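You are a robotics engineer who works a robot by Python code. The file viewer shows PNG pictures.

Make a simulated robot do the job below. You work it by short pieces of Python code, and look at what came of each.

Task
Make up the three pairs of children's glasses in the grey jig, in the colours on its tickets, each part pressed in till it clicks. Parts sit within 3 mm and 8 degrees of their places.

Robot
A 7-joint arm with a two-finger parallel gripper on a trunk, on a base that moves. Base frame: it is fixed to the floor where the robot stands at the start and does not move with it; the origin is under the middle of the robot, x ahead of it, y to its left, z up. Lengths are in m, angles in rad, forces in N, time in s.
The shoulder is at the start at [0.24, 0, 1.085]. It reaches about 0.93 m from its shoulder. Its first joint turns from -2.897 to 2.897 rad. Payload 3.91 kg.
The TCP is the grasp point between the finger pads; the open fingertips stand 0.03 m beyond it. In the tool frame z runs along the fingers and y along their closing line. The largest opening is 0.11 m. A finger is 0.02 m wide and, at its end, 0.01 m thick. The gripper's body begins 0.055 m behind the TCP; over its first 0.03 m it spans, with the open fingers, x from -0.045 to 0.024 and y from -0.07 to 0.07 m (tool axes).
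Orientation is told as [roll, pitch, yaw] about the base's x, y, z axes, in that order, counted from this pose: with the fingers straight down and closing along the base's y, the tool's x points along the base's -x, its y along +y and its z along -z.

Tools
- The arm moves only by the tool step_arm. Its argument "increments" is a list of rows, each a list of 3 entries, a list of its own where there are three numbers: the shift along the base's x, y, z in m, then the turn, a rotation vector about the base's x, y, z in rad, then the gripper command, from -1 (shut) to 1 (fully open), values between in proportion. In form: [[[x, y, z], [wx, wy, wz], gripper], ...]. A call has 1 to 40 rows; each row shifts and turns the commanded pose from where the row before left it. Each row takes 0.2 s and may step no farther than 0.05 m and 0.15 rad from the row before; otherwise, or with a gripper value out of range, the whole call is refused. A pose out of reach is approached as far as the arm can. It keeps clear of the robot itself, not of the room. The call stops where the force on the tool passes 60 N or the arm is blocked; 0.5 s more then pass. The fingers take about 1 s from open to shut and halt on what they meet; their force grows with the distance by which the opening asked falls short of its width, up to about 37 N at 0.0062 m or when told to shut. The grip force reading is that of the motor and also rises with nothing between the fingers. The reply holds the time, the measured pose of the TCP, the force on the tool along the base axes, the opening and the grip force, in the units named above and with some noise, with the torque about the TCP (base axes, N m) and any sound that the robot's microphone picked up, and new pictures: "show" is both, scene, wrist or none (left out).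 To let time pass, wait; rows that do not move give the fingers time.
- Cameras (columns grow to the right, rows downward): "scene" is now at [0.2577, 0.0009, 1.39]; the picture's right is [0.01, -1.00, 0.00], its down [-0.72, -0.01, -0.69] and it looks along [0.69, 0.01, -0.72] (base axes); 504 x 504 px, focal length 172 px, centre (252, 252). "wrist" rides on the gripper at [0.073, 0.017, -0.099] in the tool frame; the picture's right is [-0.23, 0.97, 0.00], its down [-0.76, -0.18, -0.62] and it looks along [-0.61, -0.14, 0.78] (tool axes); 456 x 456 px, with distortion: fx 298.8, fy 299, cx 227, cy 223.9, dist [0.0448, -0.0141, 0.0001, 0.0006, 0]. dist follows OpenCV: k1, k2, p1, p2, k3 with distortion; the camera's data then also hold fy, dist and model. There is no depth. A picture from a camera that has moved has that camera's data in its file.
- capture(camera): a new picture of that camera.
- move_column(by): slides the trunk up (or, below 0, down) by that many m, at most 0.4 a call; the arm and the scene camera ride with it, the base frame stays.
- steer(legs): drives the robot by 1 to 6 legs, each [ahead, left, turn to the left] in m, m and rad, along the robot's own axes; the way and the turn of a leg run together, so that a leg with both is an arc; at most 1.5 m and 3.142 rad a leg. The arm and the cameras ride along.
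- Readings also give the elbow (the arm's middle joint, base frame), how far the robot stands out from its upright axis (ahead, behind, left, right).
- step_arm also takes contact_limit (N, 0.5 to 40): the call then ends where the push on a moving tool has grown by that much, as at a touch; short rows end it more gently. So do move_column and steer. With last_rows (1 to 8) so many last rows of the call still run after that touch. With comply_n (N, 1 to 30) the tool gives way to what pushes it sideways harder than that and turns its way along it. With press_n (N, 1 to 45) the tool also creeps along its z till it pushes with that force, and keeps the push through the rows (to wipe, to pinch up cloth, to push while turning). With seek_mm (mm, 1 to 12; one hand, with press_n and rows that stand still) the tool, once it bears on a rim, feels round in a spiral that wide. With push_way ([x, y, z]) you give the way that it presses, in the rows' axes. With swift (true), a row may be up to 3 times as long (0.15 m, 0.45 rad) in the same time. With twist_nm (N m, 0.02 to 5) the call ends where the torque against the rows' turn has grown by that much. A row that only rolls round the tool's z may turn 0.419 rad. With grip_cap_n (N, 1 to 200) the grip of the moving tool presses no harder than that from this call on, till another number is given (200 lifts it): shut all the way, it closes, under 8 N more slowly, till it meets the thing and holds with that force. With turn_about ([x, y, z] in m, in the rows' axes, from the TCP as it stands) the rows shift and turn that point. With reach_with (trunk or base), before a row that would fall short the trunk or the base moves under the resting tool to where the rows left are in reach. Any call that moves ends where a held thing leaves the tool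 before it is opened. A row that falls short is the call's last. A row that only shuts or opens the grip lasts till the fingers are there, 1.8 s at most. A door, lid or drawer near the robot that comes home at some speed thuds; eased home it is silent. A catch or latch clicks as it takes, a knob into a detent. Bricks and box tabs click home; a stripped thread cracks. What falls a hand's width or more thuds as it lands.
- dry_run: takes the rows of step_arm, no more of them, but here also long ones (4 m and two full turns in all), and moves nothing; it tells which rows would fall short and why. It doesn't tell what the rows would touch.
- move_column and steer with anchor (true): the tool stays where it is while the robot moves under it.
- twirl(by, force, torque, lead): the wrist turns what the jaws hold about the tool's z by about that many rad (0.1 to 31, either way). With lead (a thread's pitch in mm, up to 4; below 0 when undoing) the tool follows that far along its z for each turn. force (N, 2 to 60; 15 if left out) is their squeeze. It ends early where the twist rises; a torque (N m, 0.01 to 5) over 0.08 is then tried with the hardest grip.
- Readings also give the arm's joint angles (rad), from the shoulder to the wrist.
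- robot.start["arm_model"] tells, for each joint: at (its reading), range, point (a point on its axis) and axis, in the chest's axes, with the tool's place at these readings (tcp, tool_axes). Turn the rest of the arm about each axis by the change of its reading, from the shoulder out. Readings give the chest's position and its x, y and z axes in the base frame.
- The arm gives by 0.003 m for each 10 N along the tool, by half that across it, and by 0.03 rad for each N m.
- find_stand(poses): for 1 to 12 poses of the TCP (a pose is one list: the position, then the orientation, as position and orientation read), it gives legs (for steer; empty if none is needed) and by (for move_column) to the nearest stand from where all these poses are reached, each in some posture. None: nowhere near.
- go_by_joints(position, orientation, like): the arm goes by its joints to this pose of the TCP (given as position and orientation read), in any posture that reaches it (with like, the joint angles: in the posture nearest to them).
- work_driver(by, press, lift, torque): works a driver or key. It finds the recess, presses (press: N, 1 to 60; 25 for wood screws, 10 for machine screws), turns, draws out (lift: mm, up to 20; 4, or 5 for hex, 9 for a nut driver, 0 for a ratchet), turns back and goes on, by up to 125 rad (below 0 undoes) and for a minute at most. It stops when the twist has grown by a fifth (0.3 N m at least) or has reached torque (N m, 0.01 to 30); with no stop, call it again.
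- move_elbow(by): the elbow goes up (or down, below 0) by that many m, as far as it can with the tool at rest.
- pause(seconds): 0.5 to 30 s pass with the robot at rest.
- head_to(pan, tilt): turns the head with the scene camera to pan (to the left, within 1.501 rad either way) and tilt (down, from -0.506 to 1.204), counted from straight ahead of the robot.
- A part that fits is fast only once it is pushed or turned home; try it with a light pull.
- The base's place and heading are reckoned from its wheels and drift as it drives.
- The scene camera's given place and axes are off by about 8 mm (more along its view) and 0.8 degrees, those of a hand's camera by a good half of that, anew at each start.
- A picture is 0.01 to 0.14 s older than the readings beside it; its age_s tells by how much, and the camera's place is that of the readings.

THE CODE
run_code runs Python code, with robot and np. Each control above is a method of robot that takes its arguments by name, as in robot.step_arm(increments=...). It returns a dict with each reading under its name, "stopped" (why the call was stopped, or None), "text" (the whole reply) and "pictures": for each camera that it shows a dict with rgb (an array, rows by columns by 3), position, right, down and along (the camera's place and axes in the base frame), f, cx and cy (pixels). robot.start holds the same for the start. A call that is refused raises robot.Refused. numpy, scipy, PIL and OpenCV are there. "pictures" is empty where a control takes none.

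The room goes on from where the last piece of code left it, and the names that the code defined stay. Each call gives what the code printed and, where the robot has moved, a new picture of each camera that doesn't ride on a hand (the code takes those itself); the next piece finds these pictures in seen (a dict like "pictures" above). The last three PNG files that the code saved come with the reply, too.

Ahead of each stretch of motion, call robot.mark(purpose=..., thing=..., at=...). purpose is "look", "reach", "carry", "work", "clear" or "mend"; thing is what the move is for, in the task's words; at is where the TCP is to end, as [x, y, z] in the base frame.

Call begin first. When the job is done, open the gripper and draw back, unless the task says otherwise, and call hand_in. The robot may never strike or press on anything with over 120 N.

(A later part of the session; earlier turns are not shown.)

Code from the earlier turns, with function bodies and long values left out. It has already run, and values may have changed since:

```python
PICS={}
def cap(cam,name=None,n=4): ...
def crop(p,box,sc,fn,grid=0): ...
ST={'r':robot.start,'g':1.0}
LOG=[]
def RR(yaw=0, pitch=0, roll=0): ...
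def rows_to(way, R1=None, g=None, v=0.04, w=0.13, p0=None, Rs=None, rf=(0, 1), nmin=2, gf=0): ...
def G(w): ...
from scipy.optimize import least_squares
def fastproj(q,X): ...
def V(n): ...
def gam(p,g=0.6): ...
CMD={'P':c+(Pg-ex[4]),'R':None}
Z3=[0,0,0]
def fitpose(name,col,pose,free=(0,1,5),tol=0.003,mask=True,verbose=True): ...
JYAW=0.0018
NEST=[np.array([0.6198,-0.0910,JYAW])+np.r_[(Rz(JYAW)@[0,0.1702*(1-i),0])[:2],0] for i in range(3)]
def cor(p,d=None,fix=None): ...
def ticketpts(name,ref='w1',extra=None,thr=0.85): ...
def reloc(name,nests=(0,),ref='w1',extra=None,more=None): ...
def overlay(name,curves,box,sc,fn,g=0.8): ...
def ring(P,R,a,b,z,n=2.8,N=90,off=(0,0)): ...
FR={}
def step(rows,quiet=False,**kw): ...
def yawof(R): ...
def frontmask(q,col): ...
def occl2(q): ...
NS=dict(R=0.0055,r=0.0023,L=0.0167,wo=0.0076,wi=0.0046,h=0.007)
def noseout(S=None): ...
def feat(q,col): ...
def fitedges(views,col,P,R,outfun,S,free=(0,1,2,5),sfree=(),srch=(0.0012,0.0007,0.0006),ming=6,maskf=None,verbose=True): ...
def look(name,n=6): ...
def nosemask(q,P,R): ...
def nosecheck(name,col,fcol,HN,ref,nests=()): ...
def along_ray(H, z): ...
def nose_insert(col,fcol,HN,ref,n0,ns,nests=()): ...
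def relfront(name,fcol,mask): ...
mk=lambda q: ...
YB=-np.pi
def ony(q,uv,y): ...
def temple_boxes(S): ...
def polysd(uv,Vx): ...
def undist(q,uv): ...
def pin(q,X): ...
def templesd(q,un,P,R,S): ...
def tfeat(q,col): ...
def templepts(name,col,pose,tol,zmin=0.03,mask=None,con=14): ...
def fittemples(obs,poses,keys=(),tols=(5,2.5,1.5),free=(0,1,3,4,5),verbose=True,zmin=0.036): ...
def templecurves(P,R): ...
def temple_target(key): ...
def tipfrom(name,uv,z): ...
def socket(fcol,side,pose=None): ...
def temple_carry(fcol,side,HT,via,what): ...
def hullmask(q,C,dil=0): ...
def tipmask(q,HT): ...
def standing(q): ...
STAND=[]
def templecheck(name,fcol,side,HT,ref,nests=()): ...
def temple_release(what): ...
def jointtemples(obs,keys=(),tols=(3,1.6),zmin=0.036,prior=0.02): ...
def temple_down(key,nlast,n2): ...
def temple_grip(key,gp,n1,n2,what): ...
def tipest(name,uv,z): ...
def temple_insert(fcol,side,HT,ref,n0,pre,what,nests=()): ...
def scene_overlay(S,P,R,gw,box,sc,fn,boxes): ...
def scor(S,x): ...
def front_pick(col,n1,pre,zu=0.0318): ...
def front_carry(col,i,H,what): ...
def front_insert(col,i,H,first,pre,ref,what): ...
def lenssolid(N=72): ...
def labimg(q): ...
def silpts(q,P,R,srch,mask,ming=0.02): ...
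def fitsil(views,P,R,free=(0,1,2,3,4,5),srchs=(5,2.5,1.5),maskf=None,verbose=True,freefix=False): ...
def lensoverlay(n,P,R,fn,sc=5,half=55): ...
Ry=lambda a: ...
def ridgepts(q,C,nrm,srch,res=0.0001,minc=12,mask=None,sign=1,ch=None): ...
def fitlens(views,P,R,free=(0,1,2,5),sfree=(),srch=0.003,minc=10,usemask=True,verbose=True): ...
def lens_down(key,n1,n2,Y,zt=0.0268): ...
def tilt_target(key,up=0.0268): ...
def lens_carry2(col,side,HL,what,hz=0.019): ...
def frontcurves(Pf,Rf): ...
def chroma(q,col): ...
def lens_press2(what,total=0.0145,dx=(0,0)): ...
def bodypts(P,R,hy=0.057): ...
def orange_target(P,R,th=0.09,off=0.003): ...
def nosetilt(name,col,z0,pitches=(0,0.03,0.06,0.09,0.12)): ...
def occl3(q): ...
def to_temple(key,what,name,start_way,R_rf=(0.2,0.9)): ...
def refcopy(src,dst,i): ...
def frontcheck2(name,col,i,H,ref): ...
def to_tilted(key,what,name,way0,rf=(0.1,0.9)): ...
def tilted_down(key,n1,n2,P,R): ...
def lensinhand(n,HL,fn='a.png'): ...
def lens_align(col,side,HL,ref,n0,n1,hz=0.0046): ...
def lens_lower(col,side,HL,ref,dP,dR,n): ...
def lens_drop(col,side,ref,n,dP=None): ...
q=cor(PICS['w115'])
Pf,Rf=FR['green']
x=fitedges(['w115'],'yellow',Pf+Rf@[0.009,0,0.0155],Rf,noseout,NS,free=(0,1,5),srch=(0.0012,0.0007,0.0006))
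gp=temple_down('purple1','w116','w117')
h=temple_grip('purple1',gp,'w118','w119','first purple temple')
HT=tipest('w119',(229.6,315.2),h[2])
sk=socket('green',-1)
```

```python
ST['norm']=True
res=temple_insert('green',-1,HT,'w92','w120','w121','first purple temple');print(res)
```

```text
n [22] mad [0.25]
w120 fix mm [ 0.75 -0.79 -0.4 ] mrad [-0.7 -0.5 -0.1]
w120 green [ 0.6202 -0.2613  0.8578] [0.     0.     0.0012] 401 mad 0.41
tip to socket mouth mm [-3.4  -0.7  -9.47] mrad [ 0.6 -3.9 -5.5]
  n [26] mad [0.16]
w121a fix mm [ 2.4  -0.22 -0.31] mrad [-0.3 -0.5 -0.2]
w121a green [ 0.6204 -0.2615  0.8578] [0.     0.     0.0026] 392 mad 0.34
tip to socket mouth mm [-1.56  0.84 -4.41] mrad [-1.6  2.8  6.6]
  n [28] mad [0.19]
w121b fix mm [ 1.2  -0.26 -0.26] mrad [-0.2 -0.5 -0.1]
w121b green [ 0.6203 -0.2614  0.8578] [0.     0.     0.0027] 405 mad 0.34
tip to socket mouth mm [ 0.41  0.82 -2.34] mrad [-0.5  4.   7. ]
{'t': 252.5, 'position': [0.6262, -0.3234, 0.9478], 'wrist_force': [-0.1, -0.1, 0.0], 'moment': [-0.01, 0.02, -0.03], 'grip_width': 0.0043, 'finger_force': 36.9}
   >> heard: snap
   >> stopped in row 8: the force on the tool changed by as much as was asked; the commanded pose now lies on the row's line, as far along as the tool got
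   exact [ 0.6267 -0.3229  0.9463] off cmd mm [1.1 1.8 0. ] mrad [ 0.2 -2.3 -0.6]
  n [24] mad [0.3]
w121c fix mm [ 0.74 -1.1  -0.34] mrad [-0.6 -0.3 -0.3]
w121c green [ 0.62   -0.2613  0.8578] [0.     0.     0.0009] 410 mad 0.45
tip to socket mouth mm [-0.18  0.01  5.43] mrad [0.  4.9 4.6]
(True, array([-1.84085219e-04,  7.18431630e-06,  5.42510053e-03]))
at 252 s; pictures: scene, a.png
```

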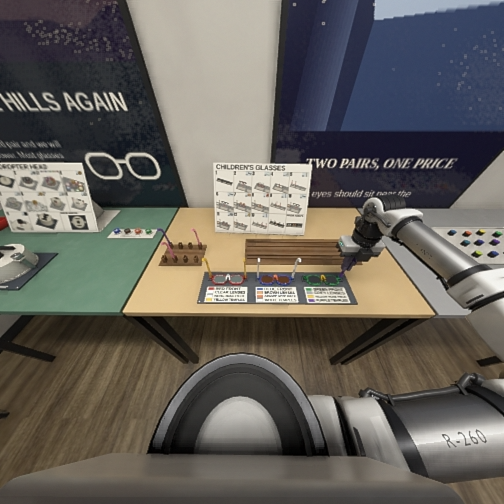

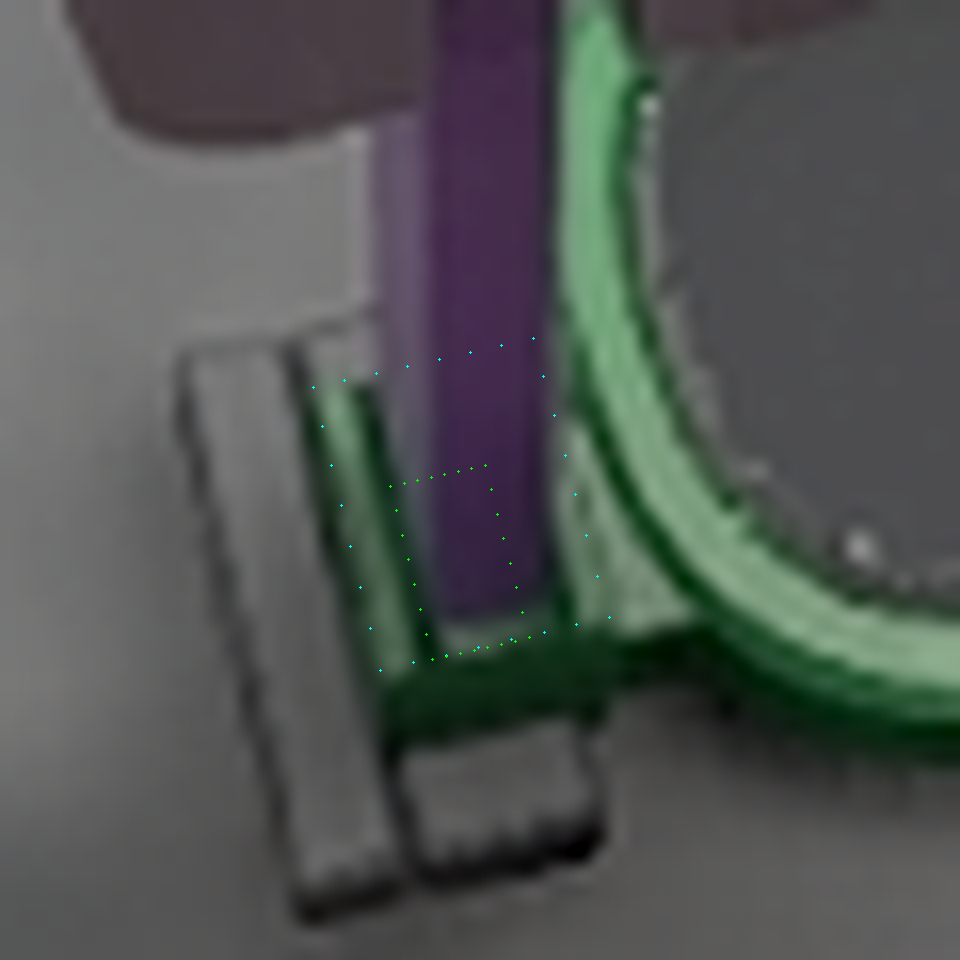

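```python
STAND.append(('green',-1));temple_release('first purple temple')
c=CMD['P'].copy()
to_temple('purple2','second purple temple','w122',[c+[0.012,0,0.035],c+[0.05,0.012,0.088]])
```

```text
[[0.632, -0.325, 0.965], [0.651, -0.321, 1.0], [0.673, -0.306, 1.029], [0.682, -0.268, 1.034], [0.689, -0.229, 1.034], [0.695, -0.189, 1.034], [0.701, -0.15, 1.034], [0.707, -0.11, 1.034], [0.713, -0.071, 1.034], [0.719, -0.031, 1.034], [0.725, 0.008, 1.034], [0.731, 0.048, 1.033], [0.737, 0.087, 1.033], [0.743, 0.127, 1.033], [0.75, 0.166, 1.033], [0.756, 0.206, 1.033], [0.762, 0.245, 1.033], [0.768, 0.285, 1.033], [0.774, 0.324, 1.033], [0.777, 0.344, 1.033]]
{'t': 258.0, 'position': [0.7811, 0.3463, 1.032], 'wrist_force': [-0.6, 0.4, 0.5], 'moment': [0.01, -0.02, 0.04], 'grip_width': 0.0198, 'finger_force': 0.2}
   exact [0.7813 0.3445 1.0319] off cmd mm [ 4.3  0.4 -0.8] mrad [-4.4  7.2  3.3]
[('w122', 'purple2', 147, 0.27)]
purple2 [0.7882 0.342  0.856 ] [-0.013 -0.059  0.026]
at 258 s; pictures: scene, a.png
```

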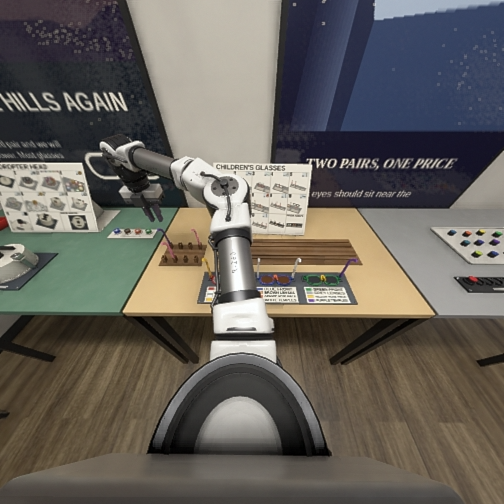

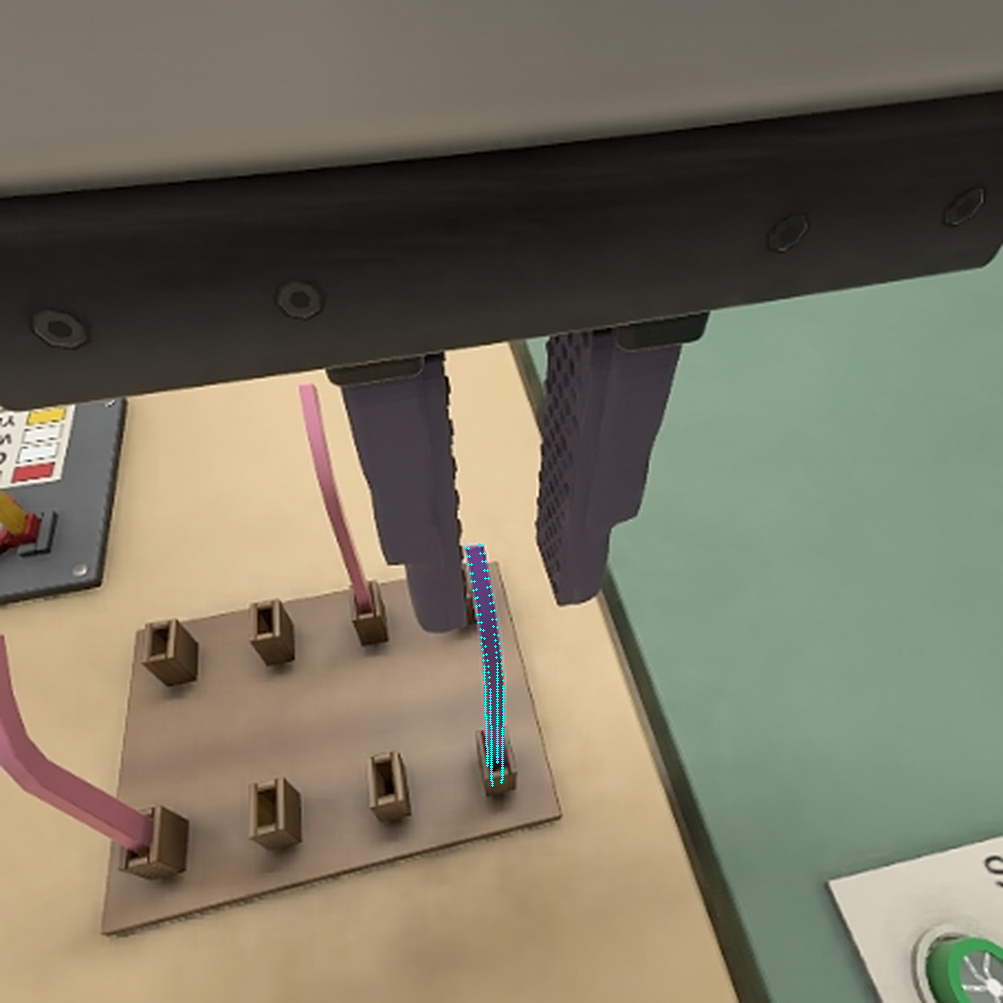

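```python
gp=temple_down('purple2','w122','w123')
assert abs(gp[1])<0.004 and abs(gp[0])<0.004 and abs(gp[2])<0.003
ST['dest']=(socket('green',1)+[0,0,0.074]).round(4).tolist()
h=temple_grip('purple2',gp,'w124','w125','second purple temple')
```

```text
to go [  1.   -2.8 -92.7] [0.7825 0.3429 0.9389]
{'t': 259.4, 'position': [0.7794, 0.3444, 0.9399], 'wrist_force': [-0.2, -0.7, -0.2], 'moment': [-0.03, -0.03, 0.02], 'grip_width': 0.0198, 'finger_force': 0.2}
   exact [0.779  0.344  0.9398] off cmd mm [ 1.   2.7 -0.2] mrad [0.8 5.9 3.1]
[('w123', 'purple2', 204, 0.64)]
purple2 [0.7874 0.3432 0.856 ] [-0.013 -0.059  0.026]
in hand: tip [0.0035 0.0014 0.0838] grip point [0.003  0.0003 0.0008]
{'t': 260.5, 'position': [0.7798, 0.3443, 0.9397], 'wrist_force': [-0.5, 0.5, -0.7], 'moment': [0.0, -0.01, 0.0], 'grip_width': 0.0046, 'finger_force': 36.8}
   >> mean force: [0.23, 0.12, 0.19]
   exact [0.7794 0.3439 0.9395] off cmd mm [ 1.5  2.7 -0.4] mrad [0.9 5.8 3.1]
{'t': 261.7, 'position': [0.7783, 0.3436, 0.9833], 'wrist_force': [0.3, -0.3, 0.4], 'moment': [0.0, -0.02, 0.04], 'grip_width': 0.0046, 'finger_force': 36.8}
   exact [0.7789 0.3418 0.9838] off cmd mm [ 3.3 -0.   2. ] mrad [-1.5  4.6  3.3]
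tip from rack pose [0.0031 0.0027 0.0823]
at 262 s; pictures: scene, b.png, a.png
```

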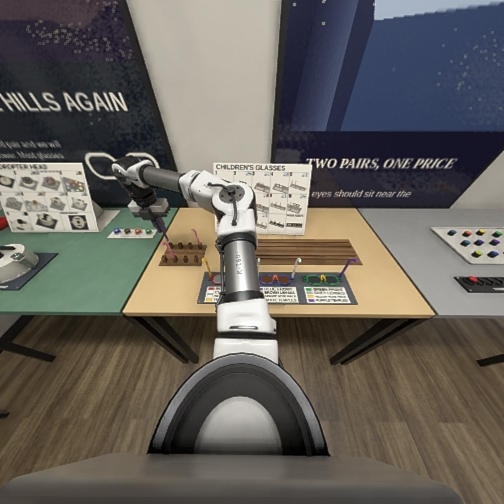

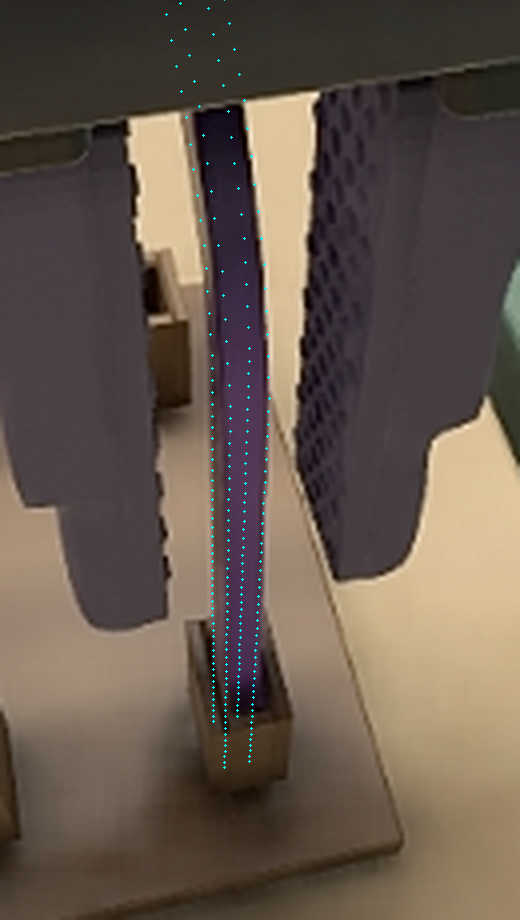

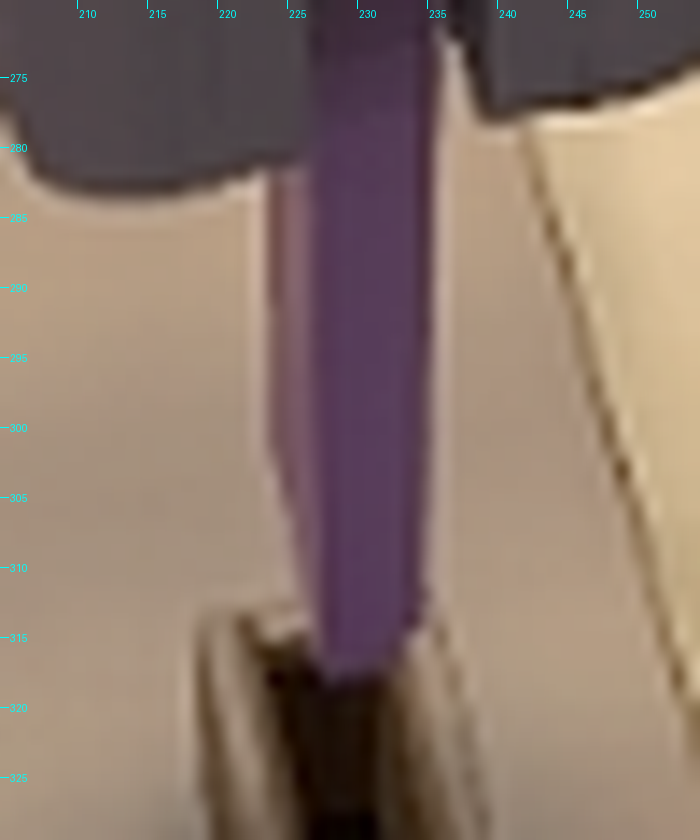

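```python
HT=tipest('w125',(230.5,317.6),h[2]);HT[0]+=0.0001;print(HT)
sk=socket('green',1)
temple_carry('green',1,HT,[np.array([0.822,0.275,0.989]),np.array([0.818,0.165,0.987]),np.array([0.68,-0.193,0.985]),sk+[0.006,-0.003,0.107]],'second purple temple')
look('w126');dP,dR,ab=templecheck('w126','green',1,HT,'w92')
```

```text
[2.42899730e-03 3.38909841e-05 8.22520234e-02]
{'t': 265.6, 'position': [0.627, -0.1987, 0.9606], 'wrist_force': [0.0, 0.9, 0.8], 'moment': [-0.02, 0.01, 0.0], 'grip_width': 0.0046, 'finger_force': 37.0}
   exact [ 0.6262 -0.1983  0.9589] off cmd mm [ 0.7  0.2 -1.6] mrad [1.4 1.5 6.2]
  n [54] mad [0.14]
w126 fix mm [ 1.54 -0.77  0.42] mrad [-1.4  0.3  0.4]
w126 green [ 0.6202 -0.2621  0.8578] [0.     0.     0.0016] 499 mad 0.33
tip to socket mouth mm [-1.97 -0.2  -8.77] mrad [-0.1 -1.8 -6. ]
at 266 s; pictures: scene, a.png
```

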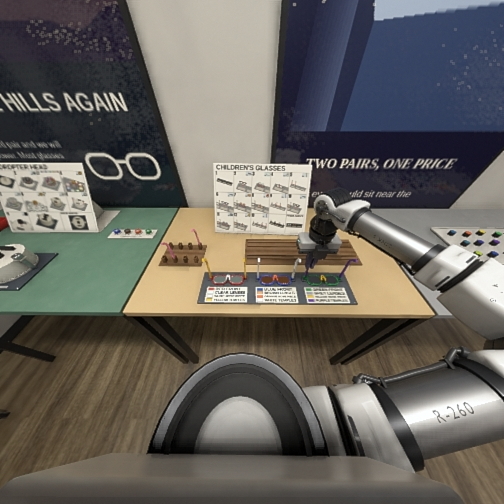

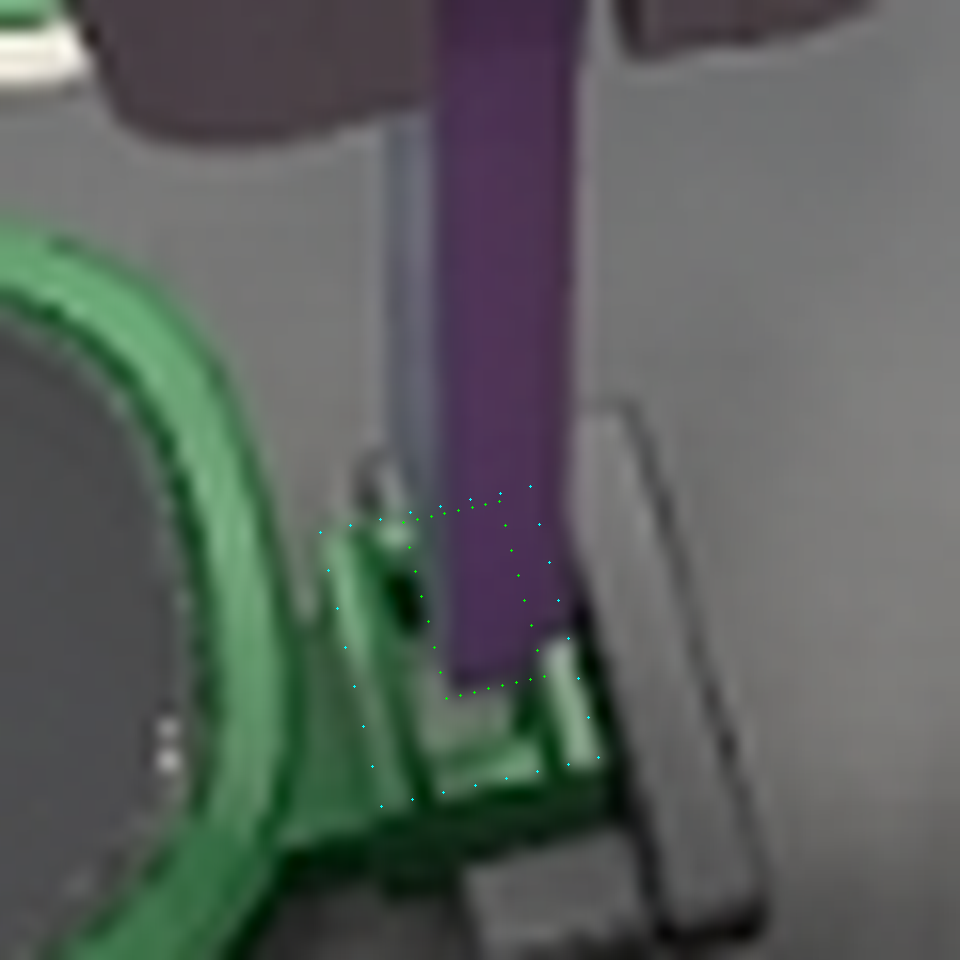

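```python
res=temple_insert('green',1,HT,'w92','w126','w127','second purple temple');print(res)
```

```text
n [54] mad [0.14]
w126 fix mm [ 1.54 -0.77  0.42] mrad [-1.4  0.3  0.4]
w126 green [ 0.6202 -0.2621  0.8578] [0.     0.     0.0016] 499 mad 0.33
tip to socket mouth mm [-1.97 -0.2  -8.77] mrad [-0.1 -1.8 -6. ]
  n [56] mad [0.13]
w127a fix mm [ 0.78 -1.16  0.36] mrad [-1.3  0.3  0.4]
w127a green [ 0.6203 -0.2621  0.8578] [0.     0.     0.0022] 522 mad 0.34
tip to socket mouth mm [-1.13 -0.16 -4.59] mrad [-0.1 -4.3  3.6]
  n [56] mad [0.1]
w127b fix mm [ 1.51 -0.8   0.15] mrad [-1.   0.   0.3]
w127b green [ 0.6203 -0.2621  0.8578] [0.     0.     0.0018] 517 mad 0.31
tip to socket mouth mm [-0.01 -0.33 -2.38] mrad [ 2.2 -3.1  2.2]
{'t': 269.1, 'position': [0.626, -0.1988, 0.9462], 'wrist_force': [-0.3, 0.2, 0.0], 'moment': [0.03, -0.01, 0.03], 'grip_width': 0.0046, 'finger_force': 37.3}
   >> heard: snap
   >> stopped in row 9: the force on the tool changed by as much as was asked; the commanded pose now lies on the row's line, as far along as the tool got
   exact [ 0.6251 -0.1979  0.946 ] off cmd mm [1.3 2.1 0. ] mrad [3.  4.1 2.4]
  n [56] mad [0.11]
w127c fix mm [ 1.6  -1.72  0.28] mrad [-1.1  0.1  0.7]
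w127c green [ 0.6205 -0.2621  0.8578] [0.     0.     0.0022] 525 mad 0.37
tip to socket mouth mm [-0.57  0.24  4.23] mrad [-1.8 -3.2  4.1]
(True, array([-0.0005715 ,  0.00023981,  0.00423366]))
at 269 s; pictures: scene, a.png
```

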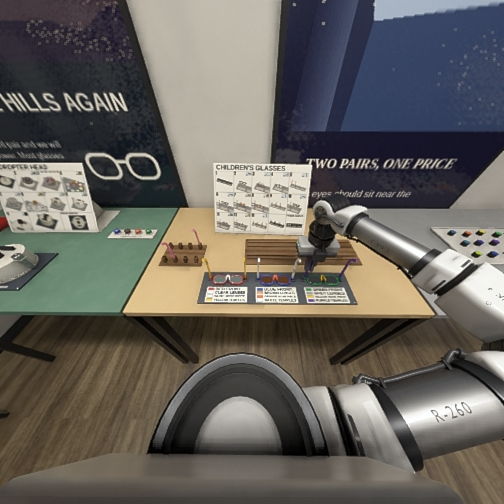

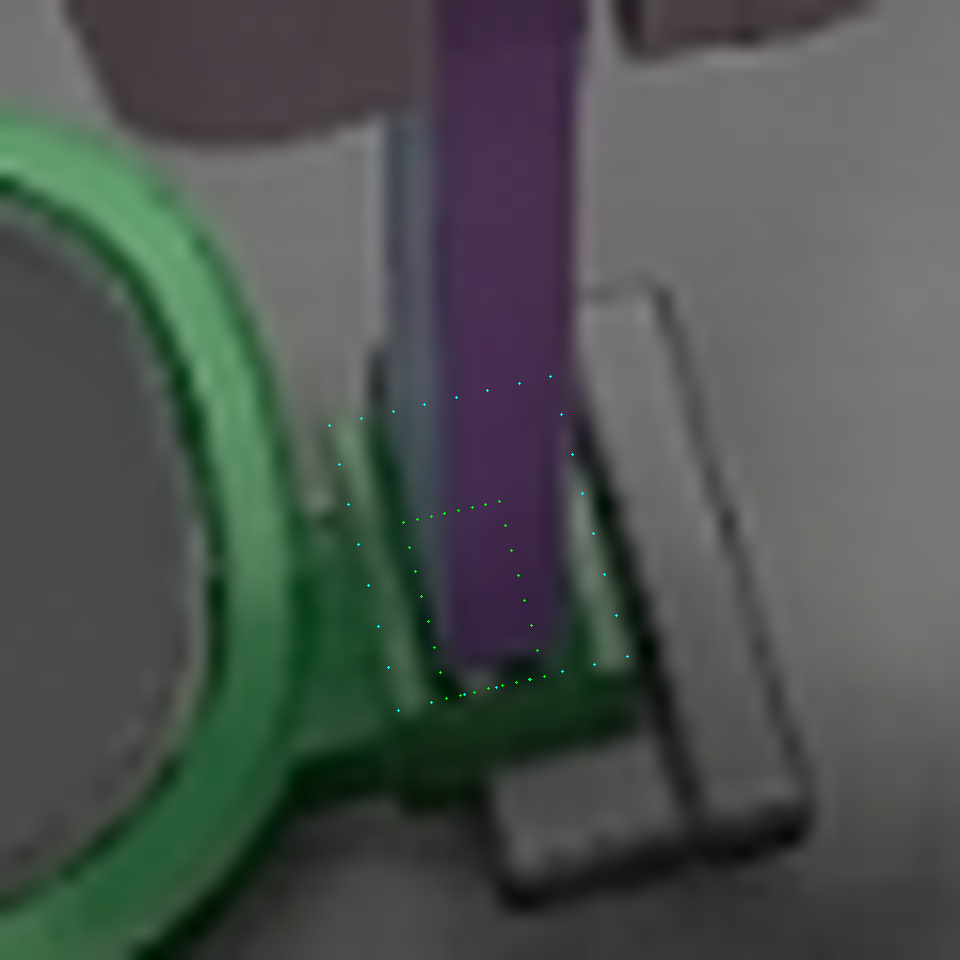

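```python
STAND.append(('green',1));temple_release('second purple temple')
c=CMD['P'].copy();end=np.array([0.70,-0.09,1.135])
robot.mark(purpose='clear',thing='the three pairs of glasses',at=end.tolist())
rows=rows_to([c+[0.012,0,0.035],c+[0.045,0.005,0.095],end],RR(YB),1.0,p0=CMD['P'],Rs=CMD['R'],gf=0.5)
print((np.cumsum([r[0] for r in rows],0)+CMD['P']).round(3).tolist(),[round(r[2],2) for r in rows]);step(rows)
look('w128');crop(gam(V('w128'),.8),(0,150,456,400),3.2,'a.png',0)
s=cap('scene','s128',6);crop(s,(150,220,370,315),7,'b.png',0)
print(ST['r']['grip_width'],[(l['t']) for l in LOG if 'snap' in l['text']],[ (l['t'],x) for l in LOG for x in l['text'].split('\n') if 'heard' in x and 'snap' not in x])
```

```text
[[0.63, -0.2, 0.963], [0.644, -0.199, 0.995], [0.66, -0.195, 1.026], [0.673, -0.179, 1.054], [0.681, -0.154, 1.078], [0.689, -0.129, 1.101], [0.696, -0.103, 1.124], [0.7, -0.09, 1.135]] [-0.64, -0.64, -0.64, -0.64, 1.0, 1.0, 1.0, 1.0]
{'t': 272.1, 'position': [0.7025, -0.0893, 1.1376], 'wrist_force': [-0.8, 0.3, -0.2], 'moment': [0.01, -0.02, -0.04], 'grip_width': 0.1094, 'finger_force': 0.1}
   exact [ 0.703  -0.0906  1.1369] off cmd mm [ 3.  -0.6  1.9] mrad [-0.1  4.8  2.6]
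0.1094 [36.2, 52.1, 60.5, 77.6, 91.3, 119.4, 135.5, 149.9, 165.2, 179.5, 208.2, 224.2, 236.1, 252.5, 269.1] []
at 272 s; pictures: scene, a.png, b.png
```

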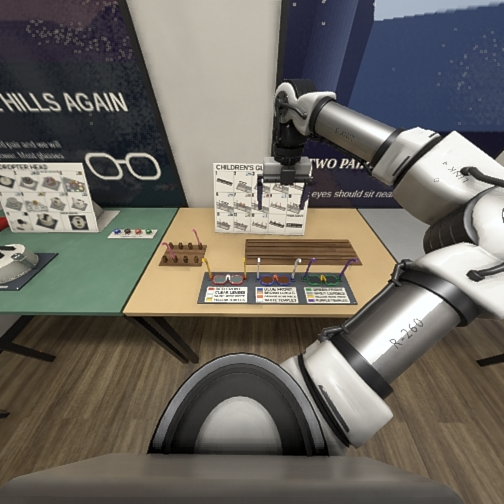

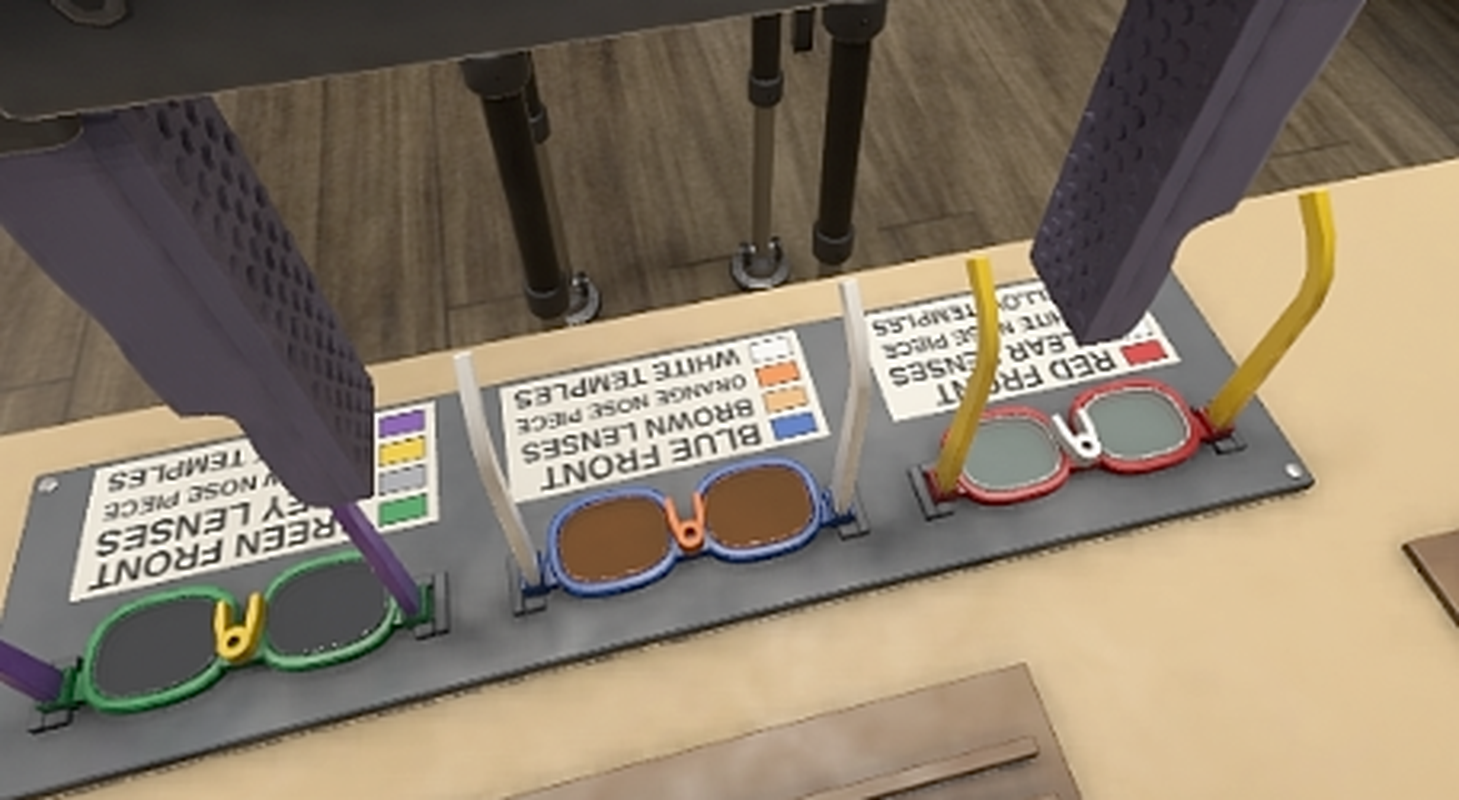

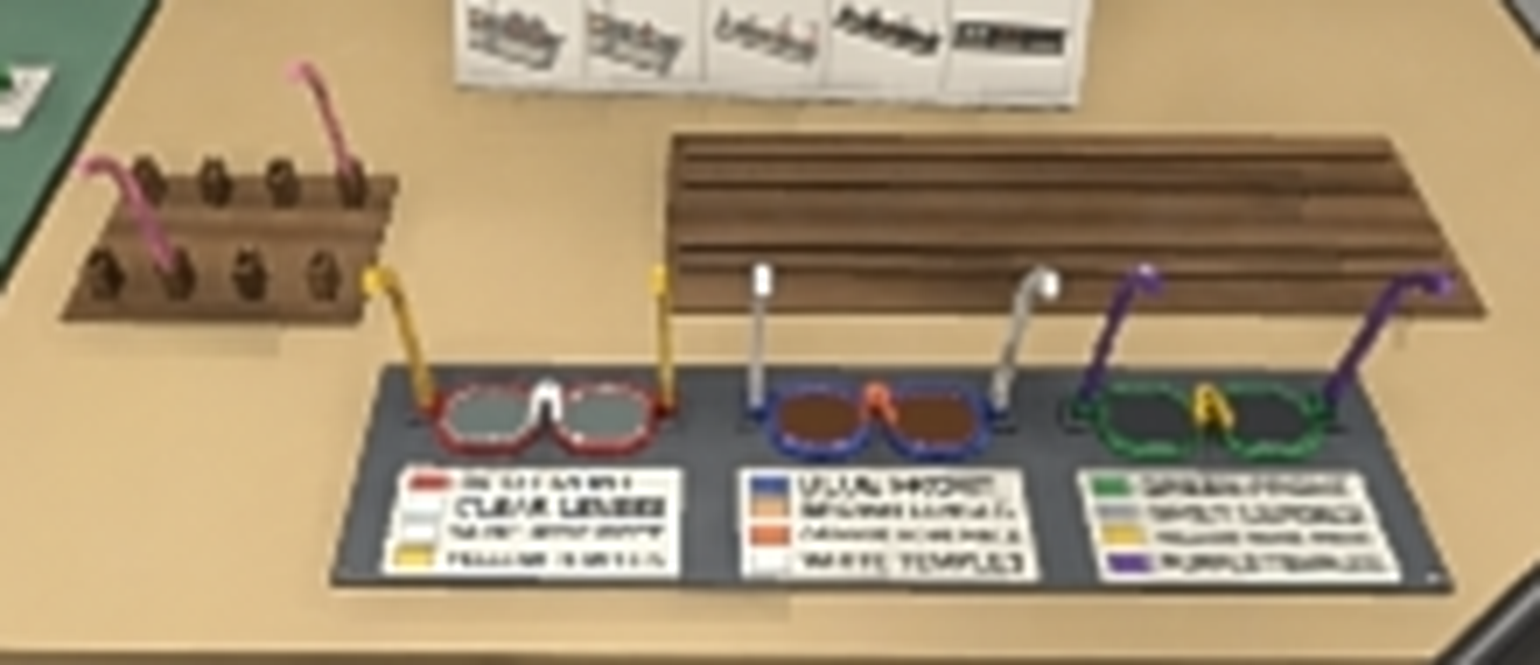

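```python
p=PICS['w128'];XU=[ticketpts('w128',r,None,0.8) for r in('w11','w55','w92')]
X=np.vstack([a for a,b in XU]);U=np.vstack([b for a,b in XU]);print(len(X))
s_=least_squares(lambda x:np.r_[(fastproj(cor(p,fix=x),X)-U).ravel()/0.4,x[:3]/0.0015,x[3:]/0.004],p['fix0'],loss='cauchy',x_scale=0.001);p['fix']=s_.x;print((s_.x*1000).round(1))
q=cor(p);curves=[]
for i,col in enumerate(['red','blue','green']):
    ST['norm']=True
    ps=fitpose('w128',col,FR[col],mask=occl2(q)|standing(q)|frontmask(q,col),tol=0.002,verbose=False)
    print(col,'off nest mm',((ps[0][:2]-NEST[i][:2])*1000).round(1),'deg',round(np.degrees(yawof(ps[1])-JYAW),2),'| last close fit',((FR[col][0][:2]-NEST[i][:2])*1000).round(1))
    Pf,Rf=FR[col]
    for sd in(1,-1):
        curves.append((templecurves(socket(col,sd)-[0,0,0.0065],Rf)[::3],(0,255,255)))
        curves.append((ring(Pf,Rf,0.0215,0.0161,0.0069,off=(0,sd*.03),N=30),(255,255,0)))
    curves.append((noseout()[0][::3]@Rf.T+Pf+Rf@[0.009,0,0.0155],(255,0,255)))
overlay('w128',curves,(0,190,456,390),3.4,'a.png',0.8)
```

```text
32
[-0.3 -0.4 -0.3 -1.2  0.3 -0.1]
red off nest mm [-0.3  1.4] deg 0.77 | last close fit [-0.  -0.1]
blue off nest mm [-0.7 -1.5] deg -0.07 | last close fit [-0.4 -0.6]
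green off nest mm [ 0.4 -1.7] deg -0.11 | last close fit [ 0.3 -0.9]
at 272 s; pictures: a.png
```

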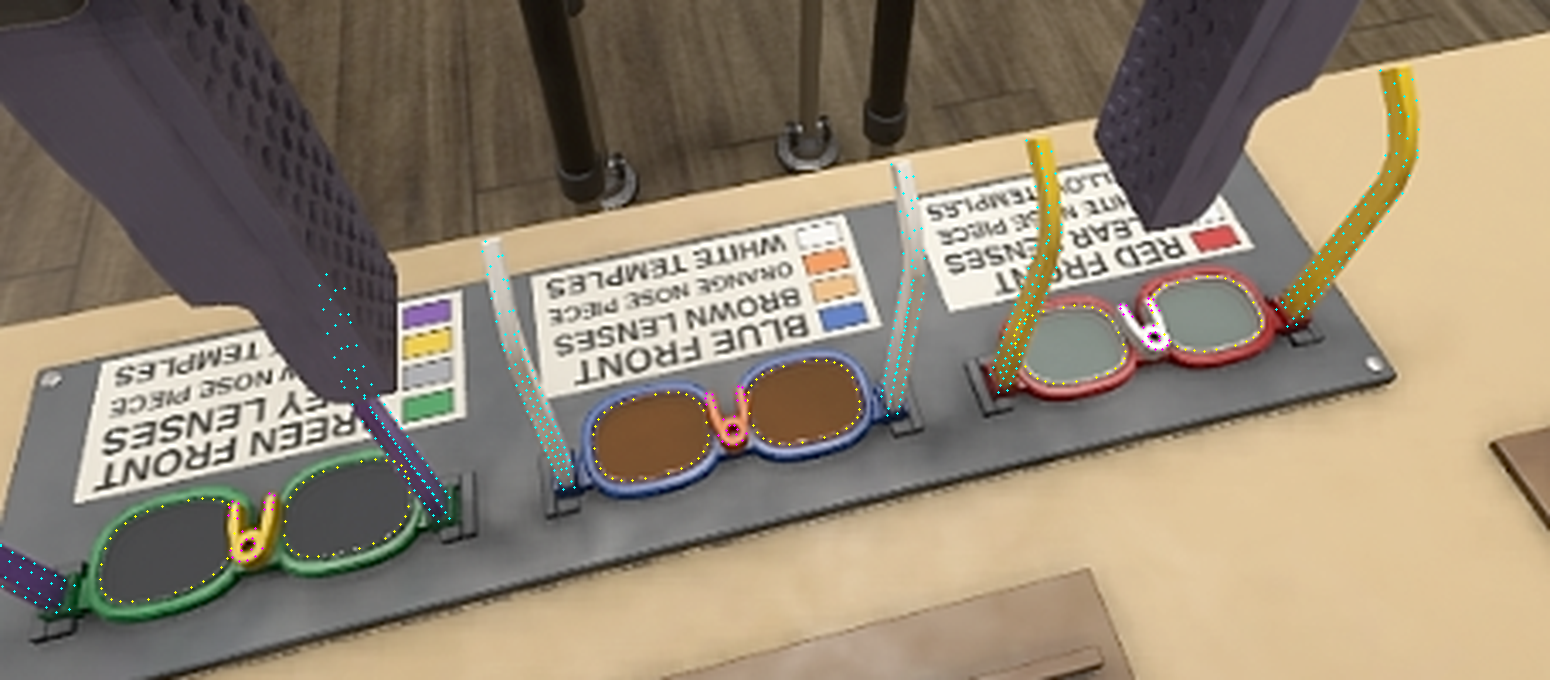

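Request:
hand_in()

```text
Handed in.
```

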